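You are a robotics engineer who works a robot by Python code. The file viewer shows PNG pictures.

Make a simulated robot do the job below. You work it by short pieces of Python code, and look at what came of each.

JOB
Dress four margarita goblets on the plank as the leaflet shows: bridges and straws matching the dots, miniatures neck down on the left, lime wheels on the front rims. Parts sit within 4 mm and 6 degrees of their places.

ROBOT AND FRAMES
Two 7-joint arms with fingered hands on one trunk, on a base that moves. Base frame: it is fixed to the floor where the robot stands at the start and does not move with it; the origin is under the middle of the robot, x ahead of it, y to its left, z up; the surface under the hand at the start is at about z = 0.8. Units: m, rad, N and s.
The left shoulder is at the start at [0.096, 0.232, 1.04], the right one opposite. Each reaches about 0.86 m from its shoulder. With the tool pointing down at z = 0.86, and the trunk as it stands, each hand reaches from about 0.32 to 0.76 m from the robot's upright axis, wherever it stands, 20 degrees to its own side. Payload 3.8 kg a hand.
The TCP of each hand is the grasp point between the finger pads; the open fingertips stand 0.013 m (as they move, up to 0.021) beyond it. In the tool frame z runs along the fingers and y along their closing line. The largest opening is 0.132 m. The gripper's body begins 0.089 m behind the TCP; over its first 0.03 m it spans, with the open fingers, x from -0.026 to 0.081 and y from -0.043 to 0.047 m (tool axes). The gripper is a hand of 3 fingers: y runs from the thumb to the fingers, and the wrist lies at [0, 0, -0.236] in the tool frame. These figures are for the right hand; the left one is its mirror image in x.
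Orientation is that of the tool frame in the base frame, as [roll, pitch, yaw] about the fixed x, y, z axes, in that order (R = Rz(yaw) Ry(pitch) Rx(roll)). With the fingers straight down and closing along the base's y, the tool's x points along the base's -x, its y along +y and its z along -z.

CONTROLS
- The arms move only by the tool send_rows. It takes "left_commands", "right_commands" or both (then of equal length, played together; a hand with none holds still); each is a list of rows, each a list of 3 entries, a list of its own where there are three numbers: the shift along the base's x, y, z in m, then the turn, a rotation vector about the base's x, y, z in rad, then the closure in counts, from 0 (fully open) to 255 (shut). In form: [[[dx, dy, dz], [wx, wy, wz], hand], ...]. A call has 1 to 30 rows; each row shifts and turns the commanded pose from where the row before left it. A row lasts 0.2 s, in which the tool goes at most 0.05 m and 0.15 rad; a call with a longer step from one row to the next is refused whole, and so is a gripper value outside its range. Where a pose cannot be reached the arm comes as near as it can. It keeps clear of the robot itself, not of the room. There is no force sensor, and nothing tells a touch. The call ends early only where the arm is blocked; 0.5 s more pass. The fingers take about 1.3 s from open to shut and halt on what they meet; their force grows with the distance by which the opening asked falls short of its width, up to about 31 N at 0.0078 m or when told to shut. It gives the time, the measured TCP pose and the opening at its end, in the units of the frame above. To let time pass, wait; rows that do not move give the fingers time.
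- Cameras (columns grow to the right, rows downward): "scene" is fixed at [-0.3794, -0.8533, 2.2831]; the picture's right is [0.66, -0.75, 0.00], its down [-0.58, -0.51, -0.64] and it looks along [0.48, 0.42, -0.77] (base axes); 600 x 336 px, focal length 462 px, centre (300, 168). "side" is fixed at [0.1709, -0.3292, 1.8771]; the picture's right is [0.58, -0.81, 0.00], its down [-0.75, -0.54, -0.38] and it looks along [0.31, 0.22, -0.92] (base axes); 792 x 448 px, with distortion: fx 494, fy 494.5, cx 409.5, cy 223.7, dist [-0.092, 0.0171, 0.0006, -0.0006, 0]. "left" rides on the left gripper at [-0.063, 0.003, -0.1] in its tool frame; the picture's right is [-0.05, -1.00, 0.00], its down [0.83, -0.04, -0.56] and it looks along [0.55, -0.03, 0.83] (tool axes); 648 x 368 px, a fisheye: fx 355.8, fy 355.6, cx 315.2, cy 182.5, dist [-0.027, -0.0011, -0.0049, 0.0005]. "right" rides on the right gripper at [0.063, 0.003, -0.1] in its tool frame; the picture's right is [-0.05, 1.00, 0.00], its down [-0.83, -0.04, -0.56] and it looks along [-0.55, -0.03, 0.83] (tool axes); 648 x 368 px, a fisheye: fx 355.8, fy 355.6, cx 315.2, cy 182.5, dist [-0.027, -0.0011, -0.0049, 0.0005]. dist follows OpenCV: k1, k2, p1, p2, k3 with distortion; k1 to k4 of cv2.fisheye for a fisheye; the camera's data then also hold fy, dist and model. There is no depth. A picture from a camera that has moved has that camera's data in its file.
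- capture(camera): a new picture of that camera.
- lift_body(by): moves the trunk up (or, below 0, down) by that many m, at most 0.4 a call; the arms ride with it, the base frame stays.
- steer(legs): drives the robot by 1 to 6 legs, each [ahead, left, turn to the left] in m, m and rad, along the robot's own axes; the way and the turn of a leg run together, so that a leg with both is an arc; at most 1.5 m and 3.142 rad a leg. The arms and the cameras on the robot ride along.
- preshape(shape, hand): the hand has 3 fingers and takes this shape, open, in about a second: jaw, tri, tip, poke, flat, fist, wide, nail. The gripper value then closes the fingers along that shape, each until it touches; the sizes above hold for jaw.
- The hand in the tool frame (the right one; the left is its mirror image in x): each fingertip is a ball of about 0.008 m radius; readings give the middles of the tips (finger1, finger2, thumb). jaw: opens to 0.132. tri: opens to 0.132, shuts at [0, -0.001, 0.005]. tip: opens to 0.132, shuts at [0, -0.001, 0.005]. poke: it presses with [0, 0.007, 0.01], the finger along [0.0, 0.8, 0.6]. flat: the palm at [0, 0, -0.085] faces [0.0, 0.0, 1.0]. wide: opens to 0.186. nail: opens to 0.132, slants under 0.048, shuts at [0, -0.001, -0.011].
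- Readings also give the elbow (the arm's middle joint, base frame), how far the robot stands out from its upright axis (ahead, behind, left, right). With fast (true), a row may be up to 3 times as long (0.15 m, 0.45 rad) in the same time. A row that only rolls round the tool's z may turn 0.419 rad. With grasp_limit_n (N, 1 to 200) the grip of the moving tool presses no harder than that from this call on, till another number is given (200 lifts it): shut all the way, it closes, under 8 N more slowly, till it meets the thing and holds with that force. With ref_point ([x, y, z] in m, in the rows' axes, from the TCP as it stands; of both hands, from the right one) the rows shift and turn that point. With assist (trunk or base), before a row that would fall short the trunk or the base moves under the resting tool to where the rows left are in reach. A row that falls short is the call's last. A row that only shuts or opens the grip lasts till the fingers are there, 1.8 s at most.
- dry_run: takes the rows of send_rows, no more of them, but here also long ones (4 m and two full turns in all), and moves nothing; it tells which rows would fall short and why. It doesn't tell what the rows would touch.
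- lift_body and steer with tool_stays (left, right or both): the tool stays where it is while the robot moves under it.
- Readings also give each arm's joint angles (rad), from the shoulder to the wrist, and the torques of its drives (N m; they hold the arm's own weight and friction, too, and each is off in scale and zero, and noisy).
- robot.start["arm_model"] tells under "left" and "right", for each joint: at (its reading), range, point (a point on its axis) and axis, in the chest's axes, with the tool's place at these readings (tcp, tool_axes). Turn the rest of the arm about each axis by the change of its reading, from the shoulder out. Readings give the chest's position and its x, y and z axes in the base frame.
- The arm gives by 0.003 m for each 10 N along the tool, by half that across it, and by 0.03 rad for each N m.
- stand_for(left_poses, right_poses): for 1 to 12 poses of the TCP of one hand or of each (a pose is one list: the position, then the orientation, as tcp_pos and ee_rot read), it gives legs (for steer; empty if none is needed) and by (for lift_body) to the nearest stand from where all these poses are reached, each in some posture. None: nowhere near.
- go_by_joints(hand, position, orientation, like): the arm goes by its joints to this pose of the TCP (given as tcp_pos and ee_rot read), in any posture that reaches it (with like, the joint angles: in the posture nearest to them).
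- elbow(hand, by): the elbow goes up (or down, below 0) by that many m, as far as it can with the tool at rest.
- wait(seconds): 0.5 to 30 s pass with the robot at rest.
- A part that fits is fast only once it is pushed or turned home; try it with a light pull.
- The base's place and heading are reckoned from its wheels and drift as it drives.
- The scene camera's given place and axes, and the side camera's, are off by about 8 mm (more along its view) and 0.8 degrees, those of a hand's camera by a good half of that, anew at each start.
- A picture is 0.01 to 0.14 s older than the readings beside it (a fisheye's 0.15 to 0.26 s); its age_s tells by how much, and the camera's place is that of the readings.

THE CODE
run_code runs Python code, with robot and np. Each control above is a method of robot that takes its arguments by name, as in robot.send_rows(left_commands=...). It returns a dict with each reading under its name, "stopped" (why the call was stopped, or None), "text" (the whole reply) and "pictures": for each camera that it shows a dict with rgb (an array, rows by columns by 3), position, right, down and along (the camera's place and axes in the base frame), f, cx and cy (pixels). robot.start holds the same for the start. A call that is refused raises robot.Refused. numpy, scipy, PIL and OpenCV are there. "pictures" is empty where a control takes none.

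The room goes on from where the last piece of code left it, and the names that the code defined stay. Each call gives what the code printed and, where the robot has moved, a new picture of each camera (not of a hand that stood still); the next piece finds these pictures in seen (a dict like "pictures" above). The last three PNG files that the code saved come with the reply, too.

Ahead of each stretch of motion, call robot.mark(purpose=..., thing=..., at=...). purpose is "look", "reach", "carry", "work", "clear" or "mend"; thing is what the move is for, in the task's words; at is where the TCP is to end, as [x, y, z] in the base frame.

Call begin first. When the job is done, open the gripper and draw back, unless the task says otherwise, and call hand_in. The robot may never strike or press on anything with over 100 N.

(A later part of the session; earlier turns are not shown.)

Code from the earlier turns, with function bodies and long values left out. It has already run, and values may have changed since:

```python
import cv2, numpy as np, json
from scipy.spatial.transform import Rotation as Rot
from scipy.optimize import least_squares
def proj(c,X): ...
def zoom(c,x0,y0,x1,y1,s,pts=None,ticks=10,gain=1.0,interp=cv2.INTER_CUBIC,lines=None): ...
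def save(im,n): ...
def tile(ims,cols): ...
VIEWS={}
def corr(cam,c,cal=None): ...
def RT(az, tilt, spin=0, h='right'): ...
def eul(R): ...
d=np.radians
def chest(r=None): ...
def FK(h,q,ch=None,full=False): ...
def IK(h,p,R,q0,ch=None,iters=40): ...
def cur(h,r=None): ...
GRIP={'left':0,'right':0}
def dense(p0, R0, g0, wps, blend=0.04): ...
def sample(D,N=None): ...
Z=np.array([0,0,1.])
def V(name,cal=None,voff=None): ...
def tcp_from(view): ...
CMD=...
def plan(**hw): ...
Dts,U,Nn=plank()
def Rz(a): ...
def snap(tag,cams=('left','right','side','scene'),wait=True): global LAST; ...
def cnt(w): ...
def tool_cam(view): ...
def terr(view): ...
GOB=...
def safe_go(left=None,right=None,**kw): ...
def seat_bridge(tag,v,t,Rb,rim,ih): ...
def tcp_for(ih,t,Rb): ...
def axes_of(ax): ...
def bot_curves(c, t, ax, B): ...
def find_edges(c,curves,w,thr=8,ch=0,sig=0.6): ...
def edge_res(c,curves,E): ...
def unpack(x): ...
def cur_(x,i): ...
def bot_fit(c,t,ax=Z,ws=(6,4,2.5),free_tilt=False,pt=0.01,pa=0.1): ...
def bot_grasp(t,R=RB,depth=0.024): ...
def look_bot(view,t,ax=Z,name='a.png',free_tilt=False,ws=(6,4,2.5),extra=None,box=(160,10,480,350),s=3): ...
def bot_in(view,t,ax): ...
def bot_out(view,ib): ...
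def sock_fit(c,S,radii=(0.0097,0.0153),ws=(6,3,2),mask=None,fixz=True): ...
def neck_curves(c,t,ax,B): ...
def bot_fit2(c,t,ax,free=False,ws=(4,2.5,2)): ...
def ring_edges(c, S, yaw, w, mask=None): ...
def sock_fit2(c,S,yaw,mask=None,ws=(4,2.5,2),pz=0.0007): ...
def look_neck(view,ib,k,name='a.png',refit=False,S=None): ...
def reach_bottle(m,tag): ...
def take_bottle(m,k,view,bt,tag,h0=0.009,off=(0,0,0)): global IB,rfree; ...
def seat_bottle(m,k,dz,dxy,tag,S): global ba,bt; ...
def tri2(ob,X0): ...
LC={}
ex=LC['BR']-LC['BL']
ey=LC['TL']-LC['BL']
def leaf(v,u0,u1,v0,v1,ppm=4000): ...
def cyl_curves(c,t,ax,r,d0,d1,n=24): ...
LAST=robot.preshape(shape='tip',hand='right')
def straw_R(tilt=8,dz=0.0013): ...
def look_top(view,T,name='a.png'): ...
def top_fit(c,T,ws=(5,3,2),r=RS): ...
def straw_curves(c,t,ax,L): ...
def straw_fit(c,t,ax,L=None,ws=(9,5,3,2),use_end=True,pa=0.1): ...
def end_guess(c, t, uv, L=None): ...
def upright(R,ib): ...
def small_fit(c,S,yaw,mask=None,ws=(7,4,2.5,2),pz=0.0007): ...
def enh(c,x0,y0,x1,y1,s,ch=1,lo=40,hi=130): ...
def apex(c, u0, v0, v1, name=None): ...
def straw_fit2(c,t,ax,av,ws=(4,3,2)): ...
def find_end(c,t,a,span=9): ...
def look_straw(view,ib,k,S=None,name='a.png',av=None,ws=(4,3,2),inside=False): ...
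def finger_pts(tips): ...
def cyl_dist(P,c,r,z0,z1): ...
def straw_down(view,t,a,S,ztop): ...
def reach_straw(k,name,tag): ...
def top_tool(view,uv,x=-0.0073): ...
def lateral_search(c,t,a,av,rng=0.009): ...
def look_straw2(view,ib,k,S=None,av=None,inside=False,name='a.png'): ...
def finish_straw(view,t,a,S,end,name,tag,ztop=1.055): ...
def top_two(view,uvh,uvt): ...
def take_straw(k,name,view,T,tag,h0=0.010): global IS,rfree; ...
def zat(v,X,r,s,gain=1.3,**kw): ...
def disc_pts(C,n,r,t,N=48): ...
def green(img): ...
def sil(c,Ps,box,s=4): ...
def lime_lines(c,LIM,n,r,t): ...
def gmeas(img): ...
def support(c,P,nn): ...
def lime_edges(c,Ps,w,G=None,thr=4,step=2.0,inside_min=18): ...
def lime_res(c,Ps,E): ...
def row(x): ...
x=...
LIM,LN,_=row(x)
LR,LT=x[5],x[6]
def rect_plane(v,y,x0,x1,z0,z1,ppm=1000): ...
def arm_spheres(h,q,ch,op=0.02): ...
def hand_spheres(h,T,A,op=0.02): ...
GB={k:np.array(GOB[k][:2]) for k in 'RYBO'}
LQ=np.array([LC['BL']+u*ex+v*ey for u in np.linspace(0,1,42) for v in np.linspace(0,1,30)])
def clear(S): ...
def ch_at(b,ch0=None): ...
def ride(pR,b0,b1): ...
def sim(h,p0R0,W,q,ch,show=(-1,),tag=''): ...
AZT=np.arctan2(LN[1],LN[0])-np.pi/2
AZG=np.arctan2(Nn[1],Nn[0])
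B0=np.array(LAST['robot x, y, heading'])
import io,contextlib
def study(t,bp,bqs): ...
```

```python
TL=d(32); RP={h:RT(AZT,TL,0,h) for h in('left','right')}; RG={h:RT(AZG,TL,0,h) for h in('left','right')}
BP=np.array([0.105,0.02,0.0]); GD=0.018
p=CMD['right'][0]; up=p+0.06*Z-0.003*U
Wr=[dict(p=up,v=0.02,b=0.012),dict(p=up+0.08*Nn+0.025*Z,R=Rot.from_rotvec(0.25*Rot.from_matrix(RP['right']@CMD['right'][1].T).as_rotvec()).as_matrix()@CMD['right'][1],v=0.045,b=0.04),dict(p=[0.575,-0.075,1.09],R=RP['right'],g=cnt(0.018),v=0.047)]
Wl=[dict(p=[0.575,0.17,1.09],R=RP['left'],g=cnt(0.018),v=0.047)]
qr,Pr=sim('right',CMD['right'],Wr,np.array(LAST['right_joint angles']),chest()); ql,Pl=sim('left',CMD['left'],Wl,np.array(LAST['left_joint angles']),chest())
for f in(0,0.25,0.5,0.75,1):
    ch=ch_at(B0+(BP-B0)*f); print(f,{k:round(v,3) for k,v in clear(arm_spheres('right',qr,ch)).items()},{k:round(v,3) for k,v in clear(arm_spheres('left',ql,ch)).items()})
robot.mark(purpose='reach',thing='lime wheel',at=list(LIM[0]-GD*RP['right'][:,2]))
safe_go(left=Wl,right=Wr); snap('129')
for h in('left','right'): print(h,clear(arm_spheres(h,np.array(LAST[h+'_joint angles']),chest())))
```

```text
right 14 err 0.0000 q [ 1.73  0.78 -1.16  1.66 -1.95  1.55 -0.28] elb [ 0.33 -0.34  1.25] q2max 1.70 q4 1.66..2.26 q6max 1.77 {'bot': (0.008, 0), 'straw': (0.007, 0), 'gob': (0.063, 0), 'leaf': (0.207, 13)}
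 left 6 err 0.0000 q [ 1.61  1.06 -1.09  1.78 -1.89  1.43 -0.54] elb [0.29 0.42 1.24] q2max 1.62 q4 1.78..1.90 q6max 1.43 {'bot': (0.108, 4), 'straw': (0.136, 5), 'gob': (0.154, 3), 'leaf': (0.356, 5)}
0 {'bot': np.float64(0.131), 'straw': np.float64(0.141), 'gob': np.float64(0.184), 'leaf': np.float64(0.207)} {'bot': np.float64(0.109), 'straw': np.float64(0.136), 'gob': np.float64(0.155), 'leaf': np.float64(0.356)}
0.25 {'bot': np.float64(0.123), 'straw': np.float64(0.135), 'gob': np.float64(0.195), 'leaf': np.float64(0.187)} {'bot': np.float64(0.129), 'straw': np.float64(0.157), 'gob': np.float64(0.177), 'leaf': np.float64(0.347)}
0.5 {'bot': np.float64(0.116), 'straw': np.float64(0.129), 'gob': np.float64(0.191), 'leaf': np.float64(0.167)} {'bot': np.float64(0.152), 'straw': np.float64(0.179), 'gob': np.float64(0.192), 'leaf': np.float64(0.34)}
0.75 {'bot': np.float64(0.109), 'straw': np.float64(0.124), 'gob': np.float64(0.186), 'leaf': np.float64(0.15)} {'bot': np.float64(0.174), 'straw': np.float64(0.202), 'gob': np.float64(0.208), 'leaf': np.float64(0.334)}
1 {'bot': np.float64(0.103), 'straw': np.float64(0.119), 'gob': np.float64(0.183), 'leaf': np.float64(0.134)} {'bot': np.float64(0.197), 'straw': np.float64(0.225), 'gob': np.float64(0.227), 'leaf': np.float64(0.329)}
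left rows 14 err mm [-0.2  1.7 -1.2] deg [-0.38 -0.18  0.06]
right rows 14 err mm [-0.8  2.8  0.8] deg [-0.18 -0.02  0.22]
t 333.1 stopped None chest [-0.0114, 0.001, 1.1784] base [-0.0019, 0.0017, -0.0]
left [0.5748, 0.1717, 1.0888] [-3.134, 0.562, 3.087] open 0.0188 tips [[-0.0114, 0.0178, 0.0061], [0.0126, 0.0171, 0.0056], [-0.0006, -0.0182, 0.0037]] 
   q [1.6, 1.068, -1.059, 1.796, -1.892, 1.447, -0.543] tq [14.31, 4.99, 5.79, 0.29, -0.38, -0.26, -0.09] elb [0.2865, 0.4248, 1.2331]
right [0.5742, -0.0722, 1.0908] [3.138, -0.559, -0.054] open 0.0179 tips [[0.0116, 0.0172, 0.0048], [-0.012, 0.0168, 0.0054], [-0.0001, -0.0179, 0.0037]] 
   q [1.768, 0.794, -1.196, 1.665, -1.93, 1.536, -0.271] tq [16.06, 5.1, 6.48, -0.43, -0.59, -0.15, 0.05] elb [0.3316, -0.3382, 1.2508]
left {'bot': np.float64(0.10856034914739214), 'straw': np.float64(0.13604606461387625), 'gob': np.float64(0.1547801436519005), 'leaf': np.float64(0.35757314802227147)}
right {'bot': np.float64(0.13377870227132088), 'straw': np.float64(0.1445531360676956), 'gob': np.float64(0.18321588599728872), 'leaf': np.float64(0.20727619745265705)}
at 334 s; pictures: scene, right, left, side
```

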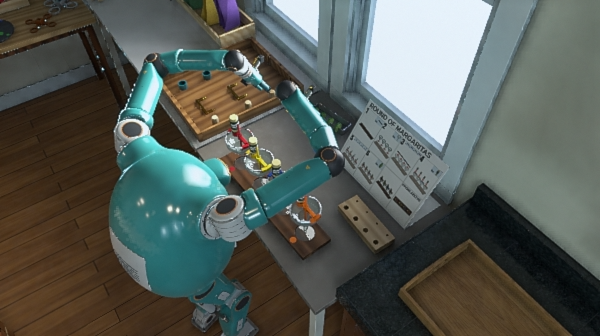

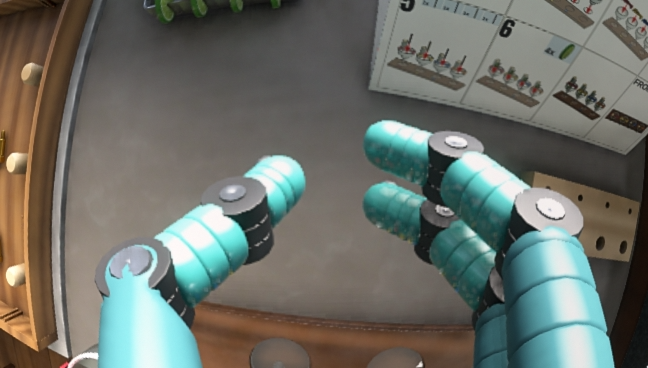

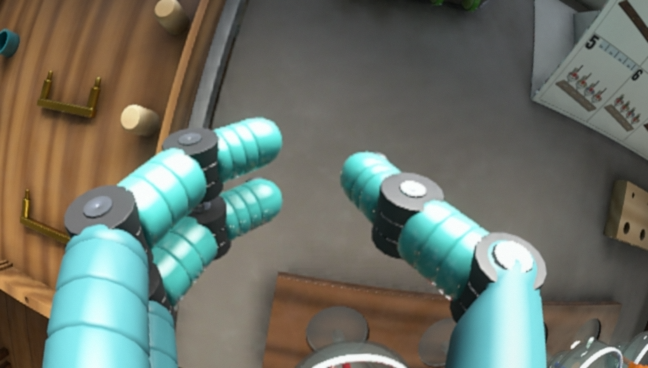

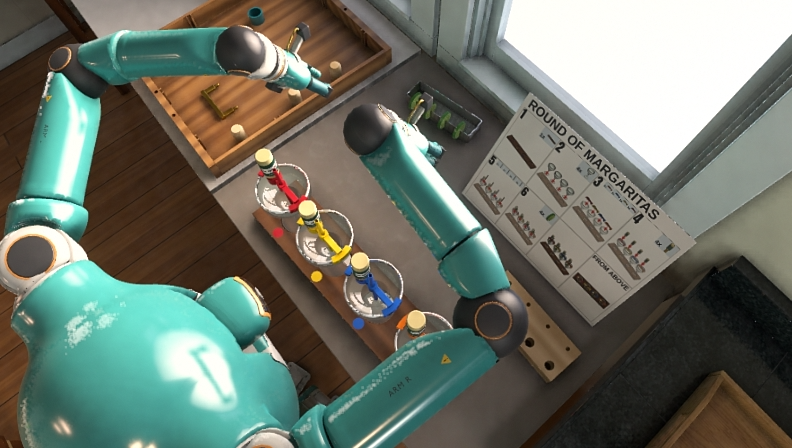

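```python
def step_to(b):
    global LAST
    b0=np.array(LAST['robot x, y, heading']); e={h:(CMD[h][0]-cur(h)[0]) for h in CMD}
    dl=Rz(b0[2]).T@np.r_[np.array(b[:2])-b0[:2],0]
    r=robot.steer(legs=[[float(dl[0]),float(dl[1]),0.0]]); LAST=r; b1=np.array(r['robot x, y, heading'])
    print('stopped',r['stopped'],'base',b1,'chest',r['chest position'])
    for h in CMD:
        CMD[h]=ride(CMD[h],b0,b1); p,R=cur(h); print(h,np.round(p,4),'err mm',np.round(1000*(p-CMD[h][0]),1),np.round(np.degrees(Rot.from_matrix(R@CMD[h][1].T).as_rotvec()),2))
    return r
r=step_to(BP); print(r['text'][:300]); snap('130')
```

```text
stopped None base [ 0.1079  0.0157 -0.003 ] chest [0.0972, 0.0161, 1.1786]
left [0.6838 0.1879 1.0904] err mm [-1.5  5.6  0.4] [ 0.01 -0.32  0.08]
right [ 0.683  -0.0581  1.0894] err mm [-1.6  4.6 -0.6] [-0.13 -0.08  0.19]
time_s: 335.4
left_tcp_pos: [0.6838, 0.1879, 1.0904]
left_ee_rot: [3.141, 0.564, 3.08]
left_opening: 0.0188
left_shape: jaw
left_fingertips: [[-0.0114, 0.0178, 0.0061], [0.0126, 0.0171, 0.0056], [-0.0006, -0.0182, 0.0037]]
left_joint angles: [1.6, 1.068, -1.061, 1.799, -1.895, 1.449, -0.543]
left_jo
at 336 s; pictures: scene, right, left, side
```

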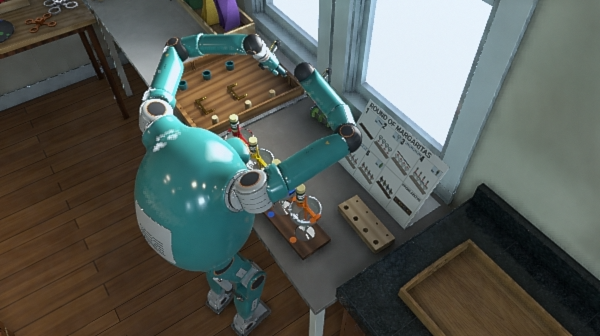

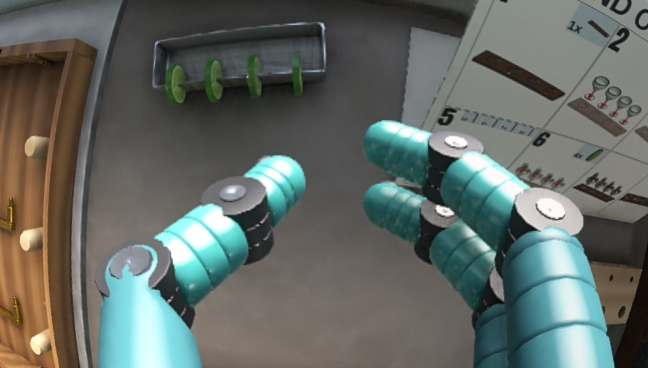

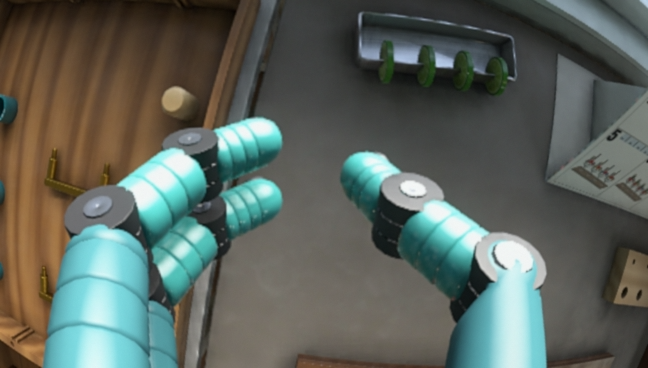

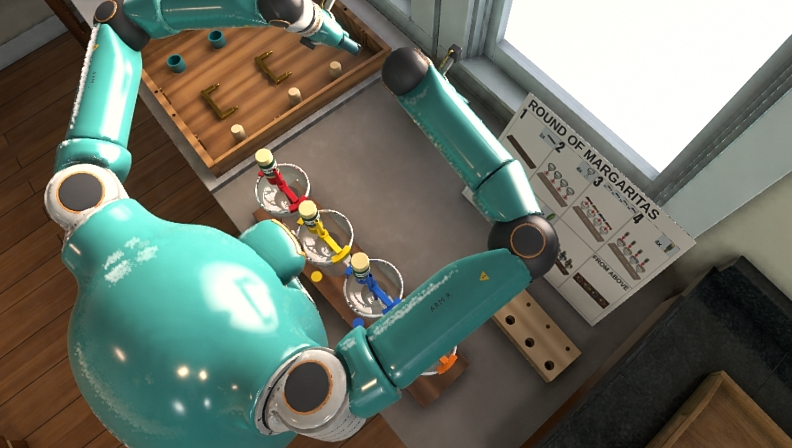

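```python
def recmd(before,e_prev):
    for h in CMD:
        p,R=tcp_from(h+before); CMD[h]=(p-e_prev[h][0],Rot.from_rotvec(-e_prev[h][1]).as_matrix()@R)
# tracking error before the step (from the pictures' poses)
Eprev={}
for h,pp in(('left',[0.575,0.17,1.09]),('right',[0.575,-0.075,1.09])):
    p,R=tcp_from(h+'129'); Eprev[h]=(p-np.array(pp),Rot.from_matrix(R@RP[h].T).as_rotvec())
print(Eprev); recmd('130',Eprev); print({h:(np.round(CMD[h][0],4),np.round(np.degrees(Rot.from_matrix(CMD[h][1]@RP[h].T).as_rotvec()),2)) for h in CMD})
def fit_row(views,idx,x0,free=(0,1,2,3),ws=(5,4,2.5,2)):
    x=np.array(x0,float); cs=[corr(*VIEWS[v]) for v in views]; free=list(free)
    def Ps(y): 
        z=x.copy(); z[free]=y; return [row(z)[2][i] for i in idx]
    for w in ws:
        Es=[lime_edges(c,Ps(x[free]),w,thr=3,inside_min=12,step=1.5) for c in cs]
        s=least_squares(lambda y:np.concatenate([lime_res(c,Ps(y),E) for c,E in zip(cs,Es) if len(E)]),x[free],loss='soft_l1',f_scale=0.5,x_scale=np.array([0.001,0.001,0.001,0.01,0.001,0.001,0.001])[free]); x[free]=s.x
    print(views,np.round(x,4),'yaw %.2f'%np.degrees(x[3]),[len(e) for e in Es],'%.2f'%np.median(np.abs(s.fun))); return x
XR0=x[:7].copy()
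XR=fit_row(['left130','right130'],range(4),XR0); fit_row(['left130'],range(4),XR0,free=(0,1,3)); fit_row(['right130'],range(4),XR0,free=(0,1,3))
C_,n_,_=row(XR)
save(tile([zat(v,XR[:3],95,4.5,ticks=20,gain=1.6,lines=lime_lines(corr(*VIEWS[v]),C_,n_,LR,LT)) for v in('left130','right130')]+[zat(v,XR[:3],95,4.5,ticks=20,gain=1.6) for v in('left130','right130')],2),'a.png')
```

```text
{'left': (array([-0.0001,  0.0013, -0.0001]), array([-0.0053, -0.002 , -0.001 ])), 'right': (array([-0.0027,  0.0016, -0.001 ]), array([-0.0007,  0.0006,  0.0034]))}
{'left': (array([0.685 , 0.1876, 1.0893]), array([ 0.25, -0.18, -0.06])), 'right': (array([ 0.6862, -0.0603,  1.0899]), array([ 0.02, -0.01, -0.09]))}
['left130', 'right130'] [0.801  0.0311 0.835  1.5238 0.0459 0.023  0.0059] yaw 87.31 [204, 230] 0.48
['left130'] [0.801  0.033  0.8395 1.5177 0.0459 0.023  0.0059] yaw 86.96 [226] 0.21
['right130'] [0.7975 0.0299 0.8395 1.5105 0.0459 0.023  0.0059] yaw 86.55 [254] 0.36
at 336 s; pictures: a.png
```

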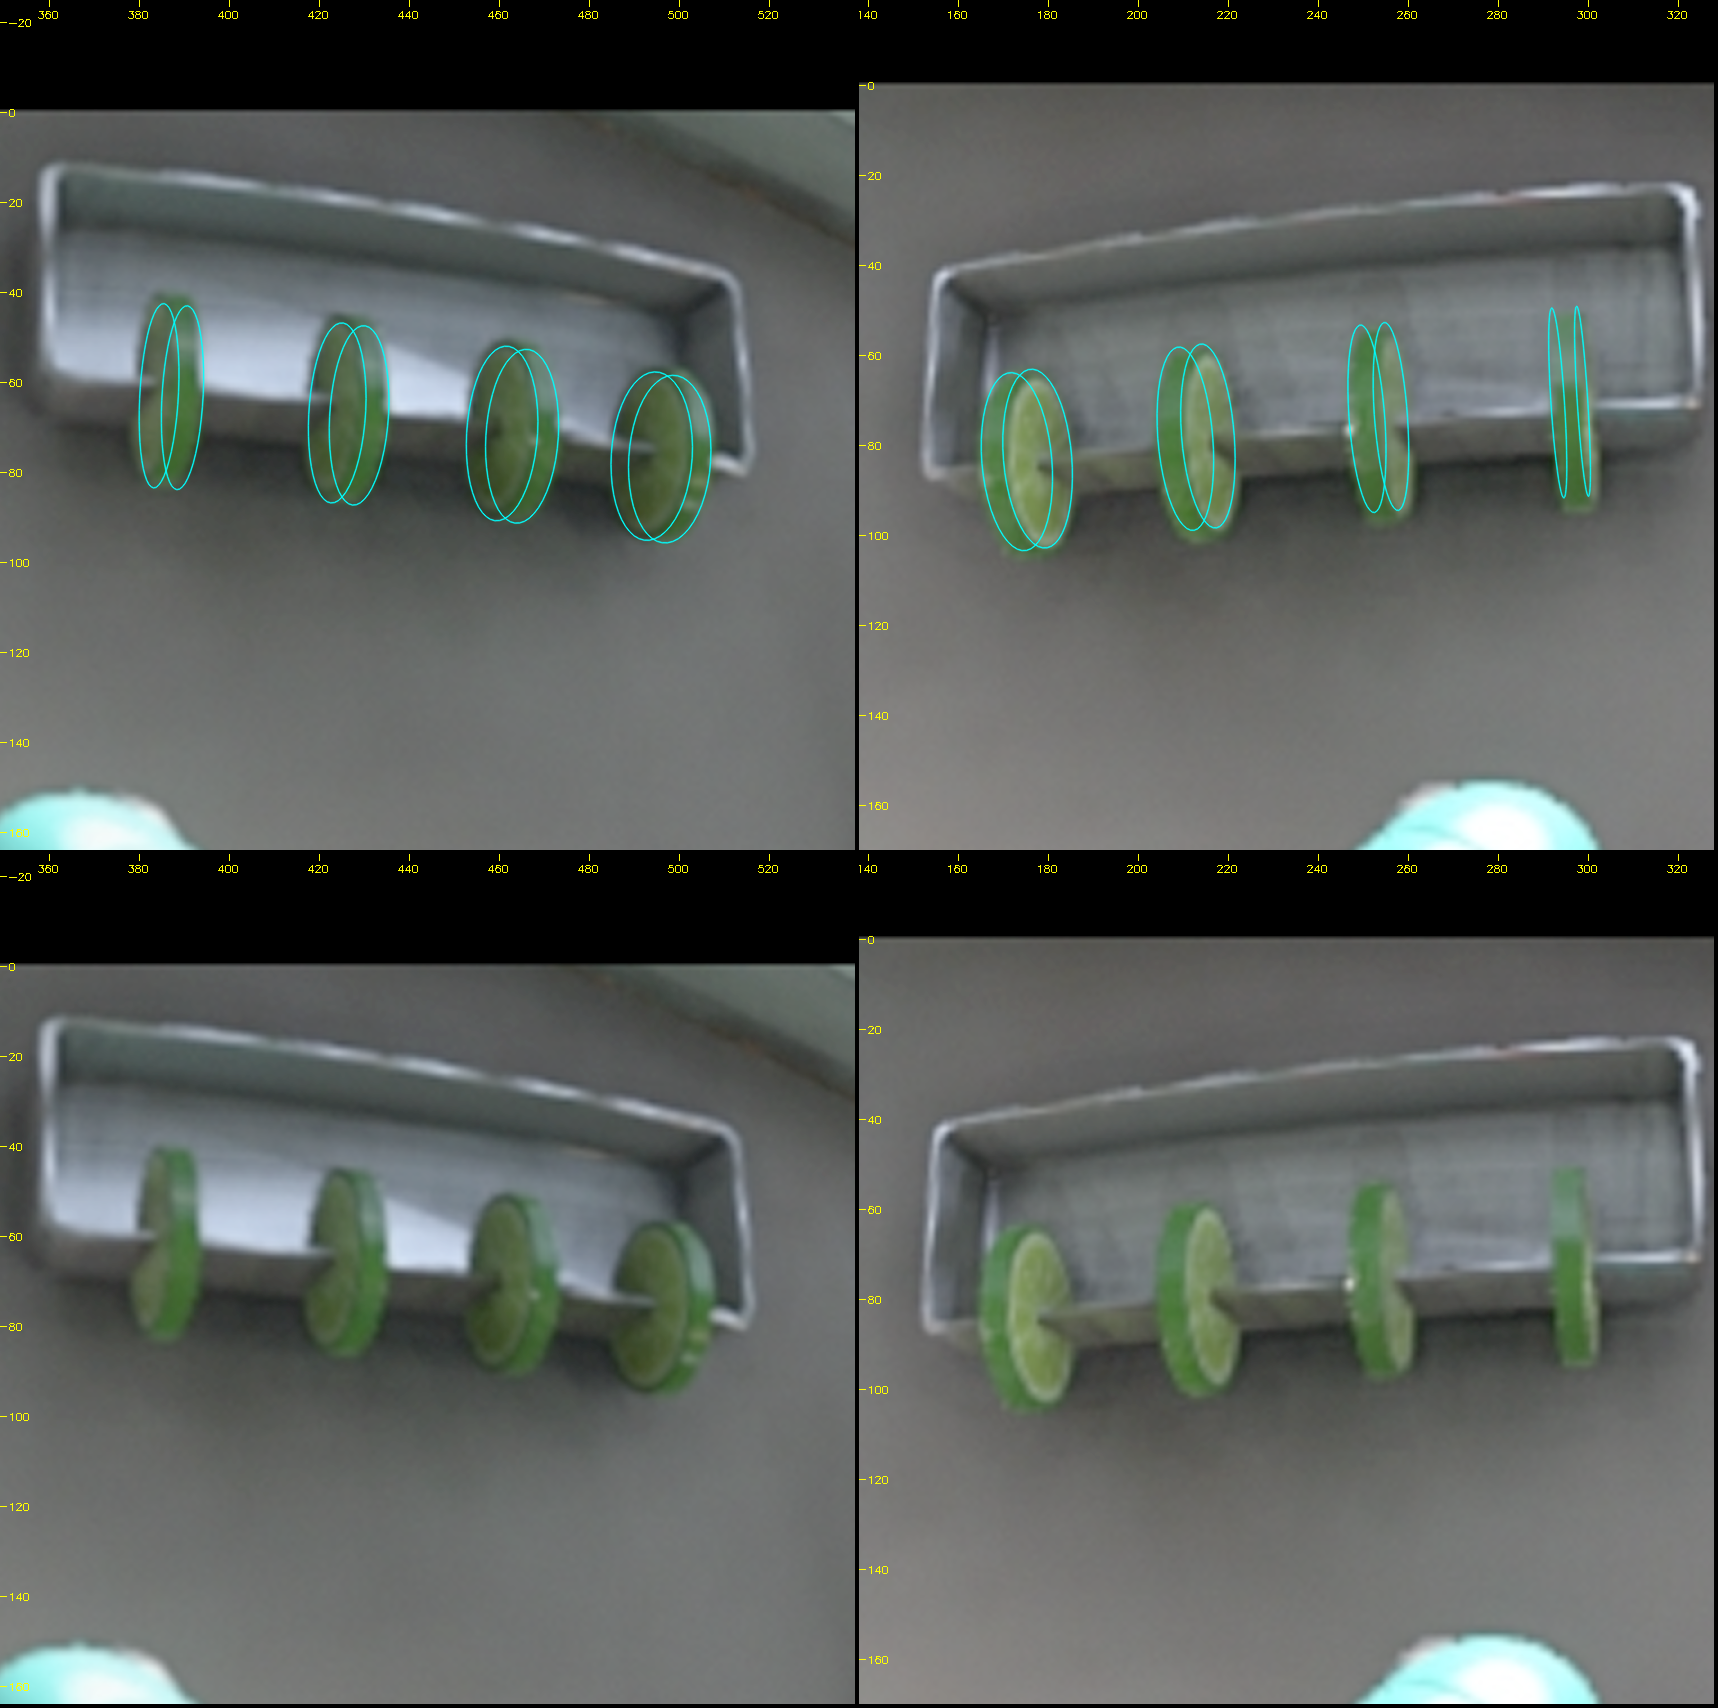

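```python
def arms_gap(Wl,Wr):
    SS,_=plan(left=Wl,right=Wr); q={h:np.array(LAST[h+'_joint angles']) for h in CMD}; N=len(next(iter(SS.values()))); m=(9,0)
    for i in range(N):
        S={}
        for h in CMD:
            if h in SS: q[h],e=IK(h,SS[h][i][0],SS[h][i][1],q[h],chest())
            S[h]=arm_spheres(h,q[h],chest())
        D=np.linalg.norm(S['left'][:,None,:3]-S['right'][None,:,:3],axis=2)-S['left'][:,None,3]-S['right'][None,:,3]
        m=min(m,(round(D.min(),3),i))
    print('gap between arms',m)
def check(Wl=None,Wr=None):
    for h,W in(('left',Wl),('right',Wr)):
        if W: sim(h,CMD[h],W,np.array(LAST[h+'_joint angles']),chest())
    arms_gap(Wl,Wr); SS,cm=plan(left=Wl,right=Wr); print(robot.dry_run(**{k:v[:30] for k,v in cm.items()})['text'])
def now_clear():
    for h in CMD: print(h,{k:round(float(v),3) for k,v in clear(arm_spheres(h,np.array(LAST[h+'_joint angles']),chest())).items()},'elb',LAST[h+'_elbow'])
LIMn=LIM+[-0.0015,-0.0015,0]
zr=RP['right'][:,2]; pg0=LIMn[0]-GD*zr; pg3=LIMn[3]-GD*zr
Wr=[dict(p=pg0-0.10*zr,R=RP['right'],v=0.04,b=0.03),dict(p=pg0-0.028*zr,v=0.025)]
Wl=[dict(p=pg3-0.085*zr+0.035*LN,R=RP['left'],v=0.04)]
check(Wl,Wr+[dict(p=pg0,v=0.02)])
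```

```text
left 6 err 0.0000 q [ 1.44  0.76 -1.22  1.46 -2.16  1.19 -0.54] elb [0.44 0.38 1.15] q2max 1.04 q4 1.46..1.78 q6max 1.43 {'bot': (0.117, 5), 'straw': (0.155, 5), 'gob': (0.157, 5), 'leaf': (0.228, 5)}
 right 10 err 0.0000 q [ 1.49  0.42 -1.38  1.02 -2.19  1.07 -0.42] elb [ 0.46 -0.24  1.12] q2max 0.78 q4 1.02..1.65 q6max 1.50 {'bot': (0.031, 9), 'straw': (0.057, 9), 'gob': (0.111, 9), 'leaf': (0.054, 7)}
gap between arms (np.float64(0.06), 9)
every row is in reach
left fingertips at the last pose, as now bent (base frame): [[0.765, 0.155, 0.93], [0.744, 0.156, 0.917], [0.752, 0.12, 0.925]]
right fingertips at the last pose, as now bent (base frame): [[0.795, -0.052, 0.857], [0.774, -0.051, 0.844], [0.786, -0.016, 0.851]]
at 336 s; pictures: scene, side
```

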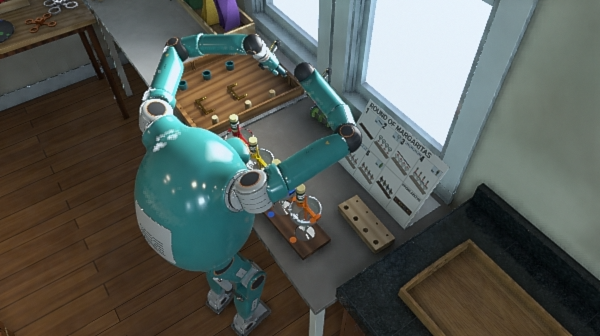

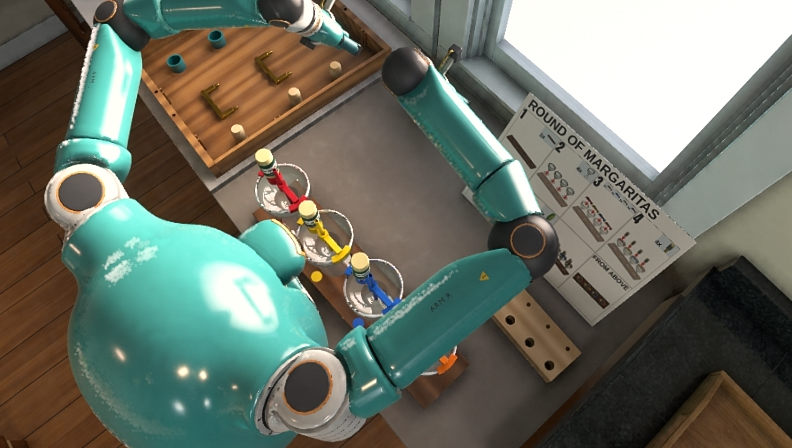

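```python
Wr=[dict(p=pg0-0.10*zr,R=RP['right'],v=0.04,b=0.03),dict(p=pg0-0.03*zr,v=0.022)]
robot.mark(purpose='reach',thing='lime wheel',at=list(pg0))
safe_go(left=Wl,right=Wr); snap('131'); now_clear(); print(terr('right131'),terr('left131'))
fit_row(['left131'],range(4),XR0,free=(0,1,3)); XRr=fit_row(['right131'],range(4),XR0,free=(0,1,3)); fit_row(['right131'],range(4),XR0,free=(0,1,2,3))
C_,n_,_=row(XRr)
save(tile([zoom(V('right131'),120,30,420,230,3,ticks=20,gain=1.4,lines=lime_lines(corr(*VIEWS['right131']),C_,n_,LR,LT)),zoom(V('left131'),330,0,630,200,3,ticks=20,gain=1.6)],2),'a.png')
```

```text
left rows 8 err mm [ 0.3 -0.7  0.5] deg [ 0.02 -0.14 -0.09]
right rows 8 err mm [-2.1  2.7  0.6] deg [-0.03 -0.08  0.2 ]
t 337.9 stopped None chest [0.0986, 0.0177, 1.179] base [0.1081, 0.0157, -0.003]
left [0.7513, 0.1375, 0.9274] [3.141, 0.561, 3.08] open 0.0188 tips [[-0.0114, 0.0178, 0.0061], [0.0126, 0.0171, 0.0056], [-0.0006, -0.0182, 0.0037]] 
   q [1.431, 0.761, -1.213, 1.466, -2.168, 1.194, -0.538] tq [16.52, 5.28, 5.74, 1.55, -0.35, -0.24, -0.1] elb [0.4385, 0.3782, 1.1471]
right [0.7677, -0.0332, 0.8808] [3.141, -0.56, -0.056] open 0.0179 tips [[0.0116, 0.0172, 0.0048], [-0.012, 0.0168, 0.0054], [-0.0001, -0.0179, 0.0037]] 
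   q [1.511, 0.487, -1.368, 1.173, -2.19, 1.147, -0.36] tq [17.94, 5.16, 5.38, 0.84, -0.54, -0.23, 0.05] elb [0.4573, -0.254, 1.1365]
left {'bot': 0.117, 'straw': 0.155, 'gob': 0.156, 'leaf': 0.228} elb [0.437, 0.3759, 1.1479]
right {'bot': 0.04, 'straw': 0.063, 'gob': 0.121, 'leaf': 0.057} elb [0.4573, -0.2538, 1.1355]
(array([-0.002 ,  0.002 , -0.0001]), array([-0.0012,  0.    ,  0.0015])) (array([ 0.0015,  0.0007, -0.001 ]), array([ 0.    , -0.0049, -0.0024]))
['left131'] [0.8019 0.033  0.8395 1.5183 0.0459 0.023  0.0059] yaw 86.99 [369] 0.44
['right131'] [0.7987 0.0299 0.8395 1.5127 0.0459 0.023  0.0059] yaw 86.67 [450] 0.57
['right131'] [0.7991 0.0301 0.8379 1.5102 0.0459 0.023  0.0059] yaw 86.53 [496] 0.54
at 338 s; pictures: scene, right, left, side, a.png
```

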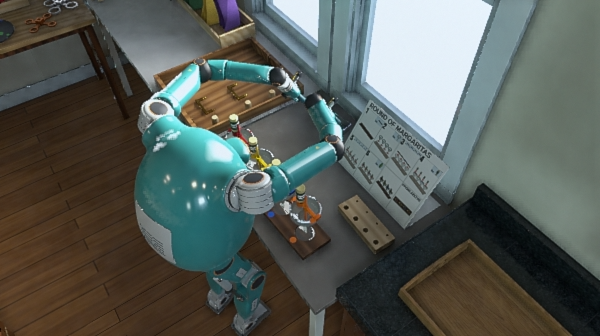

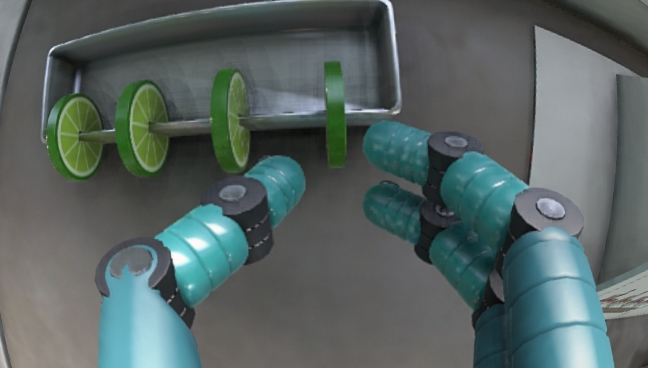

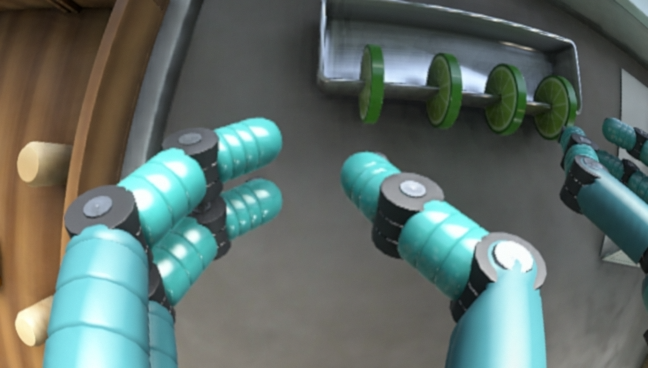

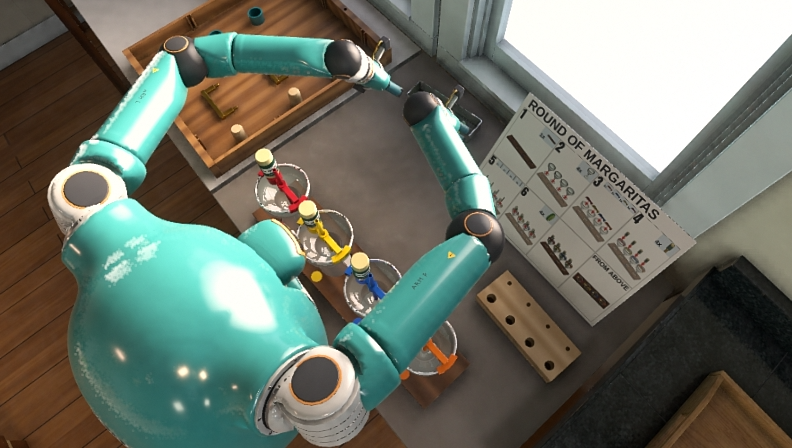

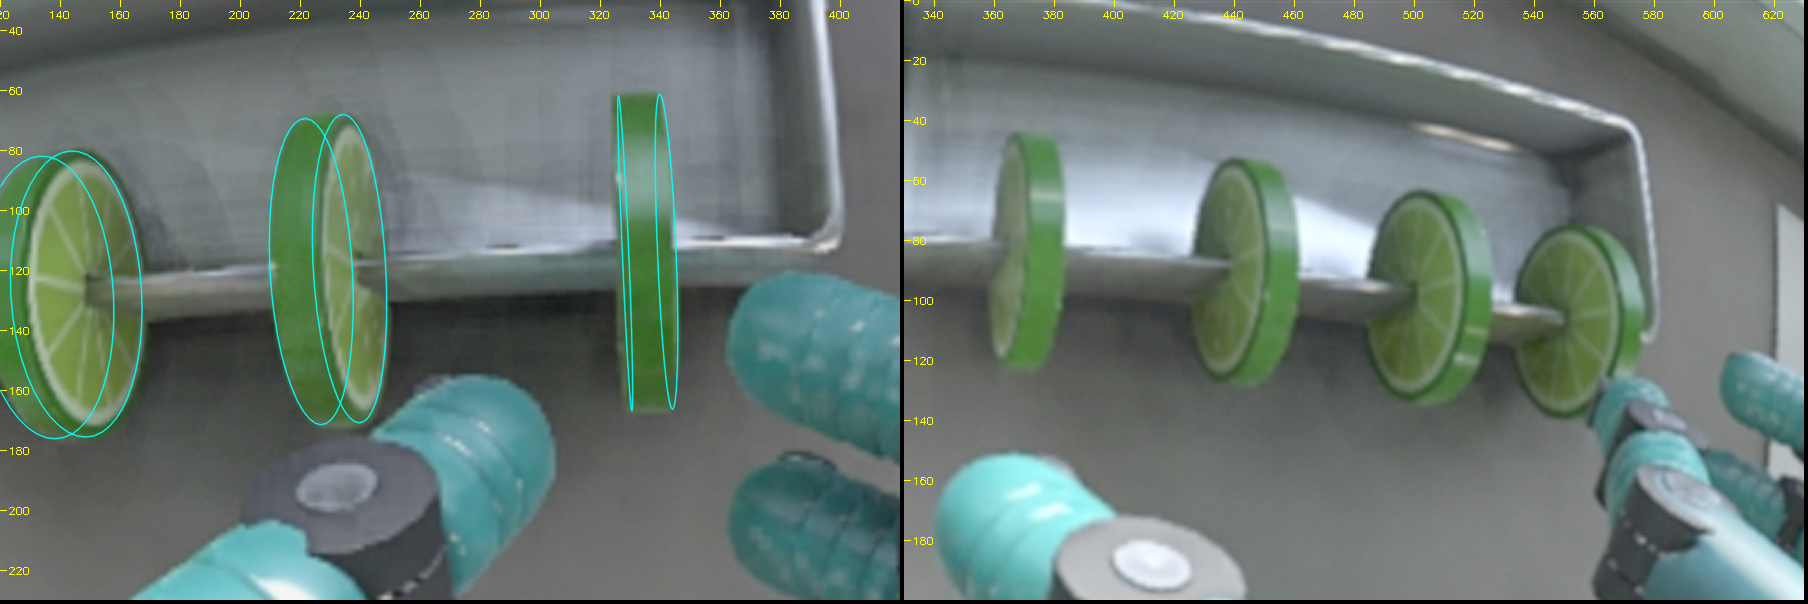

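```python
x0=XR0.copy(); x0[4]=0.046
Xa=fit_row(['right131'],range(4),x0,free=(0,1,2,3,5,6)); Xb=fit_row(['left131'],range(4),x0,free=(0,1,2,3,5,6)); Xc=fit_row(['right131'],range(3),x0,free=(0,1,2,3,5,6))
def rect_face(view,C,n,side,half=0.03,ppm=9000,gain=1.5,off=None,down=0):
    c=corr(*VIEWS[view]); n=np.array(n)/np.linalg.norm(n); a=np.cross(n,Z); a/=np.linalg.norm(a); b=np.cross(a,n)
    s=np.linspace(-half,half,int(2*half*ppm)); A_,B_=np.meshgrid(s,-s-down); o=side*LT/2 if off is None else off
    P=proj(c,C+o*n+A_[...,None]*a+B_[...,None]*b).astype(np.float32)
    im=cv2.remap(c['rgb'],P[...,0],P[...,1],cv2.INTER_CUBIC); im=np.ascontiguousarray(np.clip(255*(im/255.)**(1/gain),0,255).astype(np.uint8)); N=len(s)
    for k in np.arange(-25,26,5):
        u=int(N/2+k*ppm/1000); cv2.line(im,(u,0),(u,10),(255,255,0),1); cv2.putText(im,str(k),(u-8,22),0,0.35,(255,255,0),1); u2=int(N/2-(k/1000+down)*ppm); cv2.line(im,(0,u2),(10,u2),(255,255,0),1); cv2.putText(im,str(k),(12,u2+4),0,0.35,(255,255,0),1)
    cv2.drawMarker(im,(N//2,int(N/2-down*ppm)),(255,0,255),cv2.MARKER_CROSS,8,1); cv2.circle(im,(N//2,int(N/2-down*ppm)),int(LR*ppm),(0,255,255),1,cv2.LINE_AA)
    return im
Ca,na,_=row(Xa); Cb,nb,_=row(Xb)
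save(tile([rect_face('right131',Ca[i],na,-1) for i in(1,2,3)]+[rect_face('left131',Cb[i],nb,1,gain=2) for i in(2,1,0)],3),'a.png')
```

```text
['right131'] [0.7994 0.0314 0.8361 1.5121 0.046  0.0237 0.0043] yaw 86.63 [381] 0.21
['left131'] [0.8025 0.0318 0.8364 1.5139 0.046  0.0236 0.0063] yaw 86.74 [386] 0.23
['right131'] [0.7992 0.031  0.8364 1.513  0.046  0.0236 0.005 ] yaw 86.69 [325] 0.27
at 338 s; pictures: a.png
```

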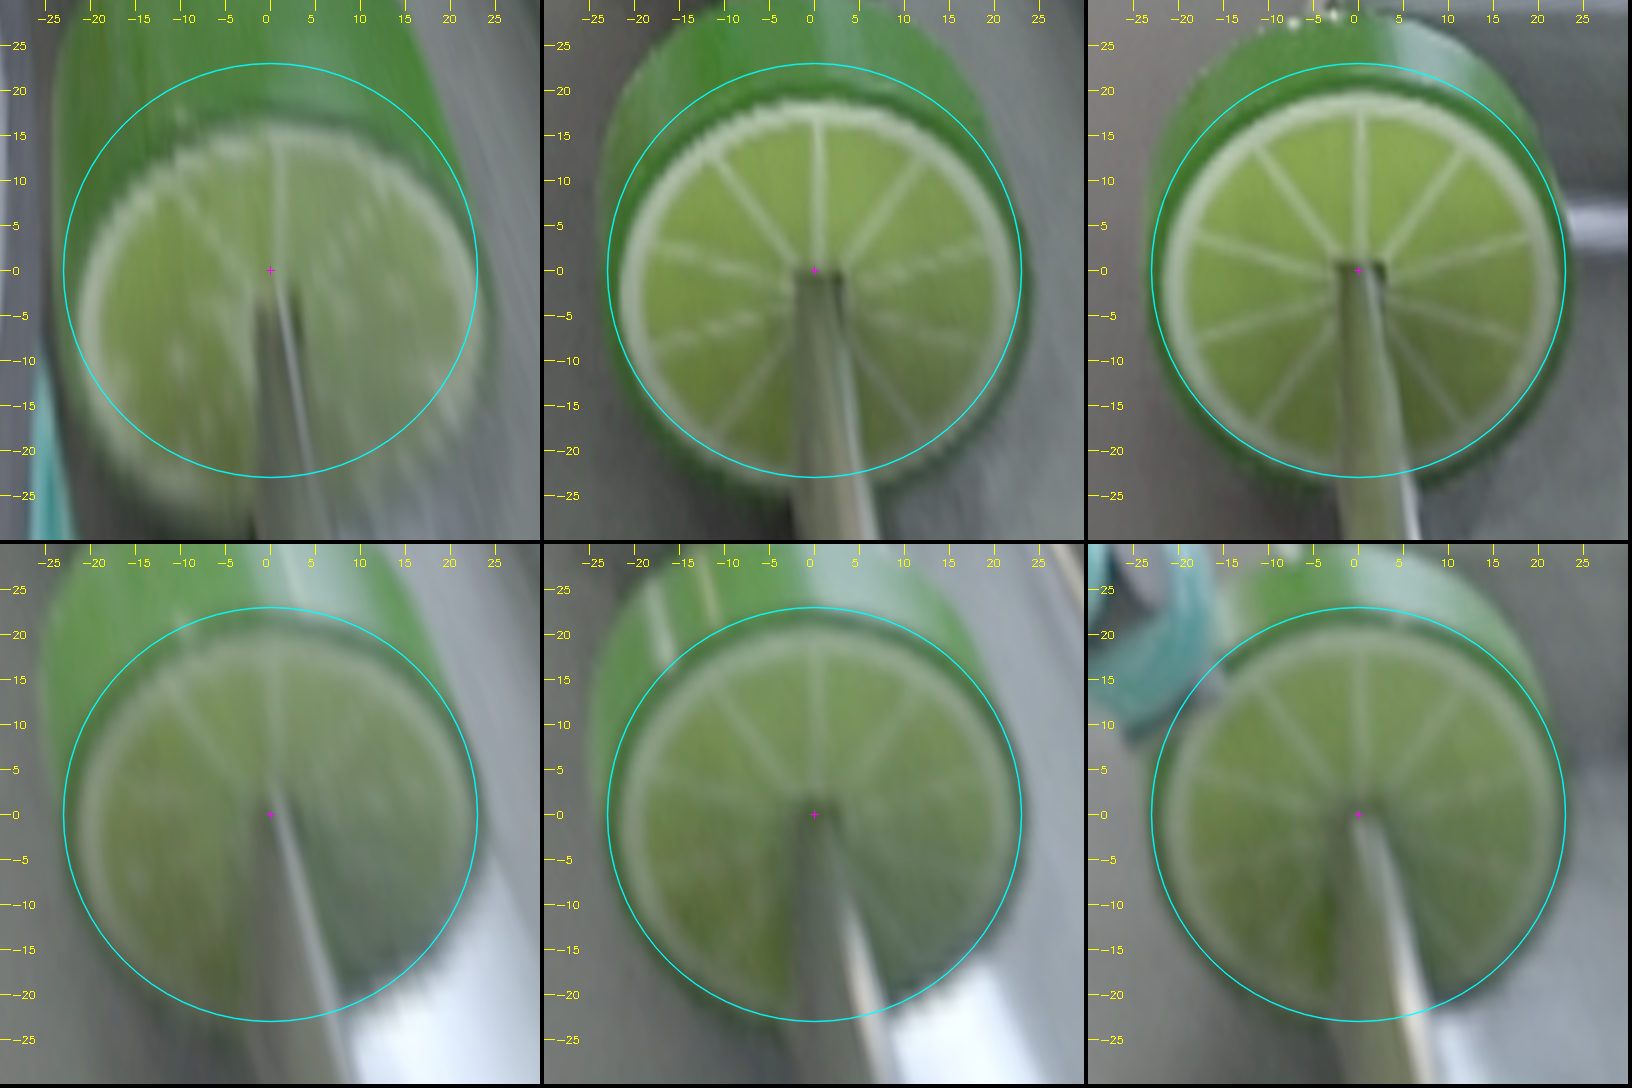

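```python
def lime_n(yaw,lean): return np.array([np.cos(yaw)*np.cos(lean),np.sin(yaw)*np.cos(lean),np.sin(lean)])
def fit_one(view,x0,free,ws=(5,3,2,2),others=(),c=None,quiet=False,prior=None):
    x=np.array(x0,float); c=c or corr(*VIEWS[view]); free=list(free); G=gmeas(c['rgb']); x00=x.copy()
    def Ps(y):
        z=x.copy(); z[free]=y; return [disc_pts(z[:3],lime_n(z[3],z[4]),z[5],z[6],N=120)]
    sc=np.array([0.001,0.001,0.001,0.01,0.01,0.001,0.001])[free]
    for w in ws:
        E=lime_edges(c,Ps(x[free]),w,G=G,thr=3,inside_min=12,step=1.0)
        s=least_squares(lambda y:np.r_[lime_res(c,Ps(y),E),0.1*(y-x00[free])/sc],x[free],loss='soft_l1',f_scale=0.4,x_scale=sc); x[free]=s.x
    if not quiet: print(view,np.round(x[:3],4),'yaw %.2f lean %.2f r %.4f t %.4f'%(np.degrees(x[3]),np.degrees(x[4]),x[5],x[6]),len(E),'%.2f'%np.median(np.abs(s.fun)))
    return x,E
for v,C in(('right131',Ca),('left131',Cb)):
    for i in range(4):
        fit_one(v,np.r_[C[i][:2],0.8380,d(86.6),0,0.0233,0.0068],(0,1,3,5,6))
x0_,E=fit_one('right131',np.r_[Ca[0][:2],0.8380,d(86.6),0,0.0233,0.0068],(0,1,2,3))
c=corr(*VIEWS['right131'])
save(zoom(c,300,50,380,180,8,pts=E[:,1:3],lines=lime_lines(c,[x0_[:3]],lime_n(*x0_[3:5]),*x0_[5:])),'a.png')
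p,R=tcp_from('right131'); print('in tool',np.round(1000*R.T@(x0_[:3]-p),1), R.T@lime_n(*x0_[3:5]))
```

```text
right131 [ 0.795  -0.0385  0.838 ] yaw 86.98 lean 0.00 r 0.0234 t 0.0064 241 0.37
right131 [0.7976 0.0072 0.838 ] yaw 86.57 lean 0.00 r 0.0235 t 0.0060 223 0.20
right131 [0.8002 0.0522 0.838 ] yaw 86.82 lean 0.00 r 0.0233 t 0.0067 229 0.10
right131 [0.8029 0.0975 0.838 ] yaw 87.07 lean 0.00 r 0.0234 t 0.0065 210 0.10
left131 [ 0.7984 -0.0358  0.838 ] yaw 85.72 lean 0.00 r 0.0235 t 0.0061 109 0.15
left131 [0.8007 0.0099 0.838 ] yaw 86.37 lean 0.00 r 0.0235 t 0.0063 154 0.19
left131 [0.8035 0.0553 0.838 ] yaw 86.98 lean 0.00 r 0.0234 t 0.0060 153 0.20
left131 [0.8061 0.101  0.838 ] yaw 86.70 lean 0.00 r 0.0234 t 0.0064 162 0.27
right131 [ 0.7951 -0.0385  0.8373] yaw 86.76 lean 0.00 r 0.0233 t 0.0068 237 0.43
in tool [ 0.6  3.  50.9] [-0.0007 -1.     -0.0019]
at 338 s; pictures: a.png
```

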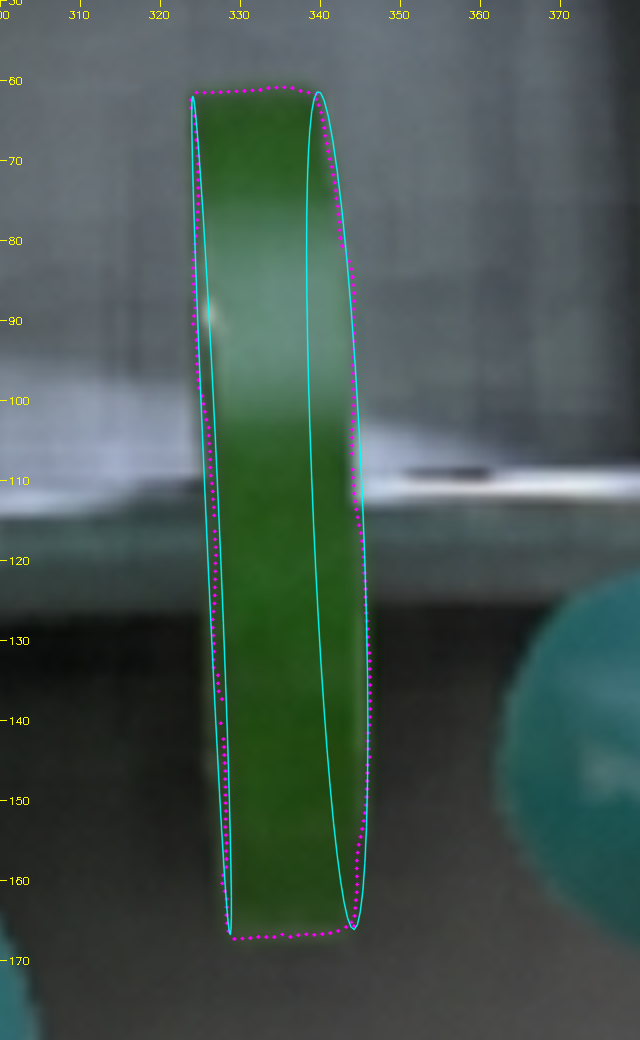

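```python
def rect_tool(view,x=0.0,ppm=6000):
    c=tool_cam(view); ys=np.linspace(-0.07,0.07,int(0.14*ppm)); zs=np.linspace(0.03,-0.06,int(0.09*ppm)); YY,ZZ=np.meshgrid(ys,zs)
    P=proj(c,np.stack([np.full_like(YY,x),YY,ZZ],-1)).astype(np.float32)
    im=cv2.remap(c['rgb'],P[...,0],P[...,1],cv2.INTER_CUBIC); im=np.ascontiguousarray(np.clip(255*(im/255.)**(1/1.5),0,255).astype(np.uint8))
    for y in range(-60,70,10): u=int((y/1000+0.07)*ppm); cv2.line(im,(u,0),(u,im.shape[0]),(255,255,0),1); cv2.putText(im,str(y),(u+2,12),0,0.35,(255,255,0),1)
    for z in range(-50,30,10): u=int((0.03-z/1000)*ppm); cv2.line(im,(0,u),(im.shape[1],u),(255,255,0),1); cv2.putText(im,str(z),(2,u-2),0,0.35,(255,255,0),1)
    return im
save(tile([rect_tool('right131',0.0),rect_tool('right131',0.010),rect_tool('right125',0.0),rect_tool('right125',0.010)],2),'a.png')
```

```text
at 338 s; pictures: a.png
```

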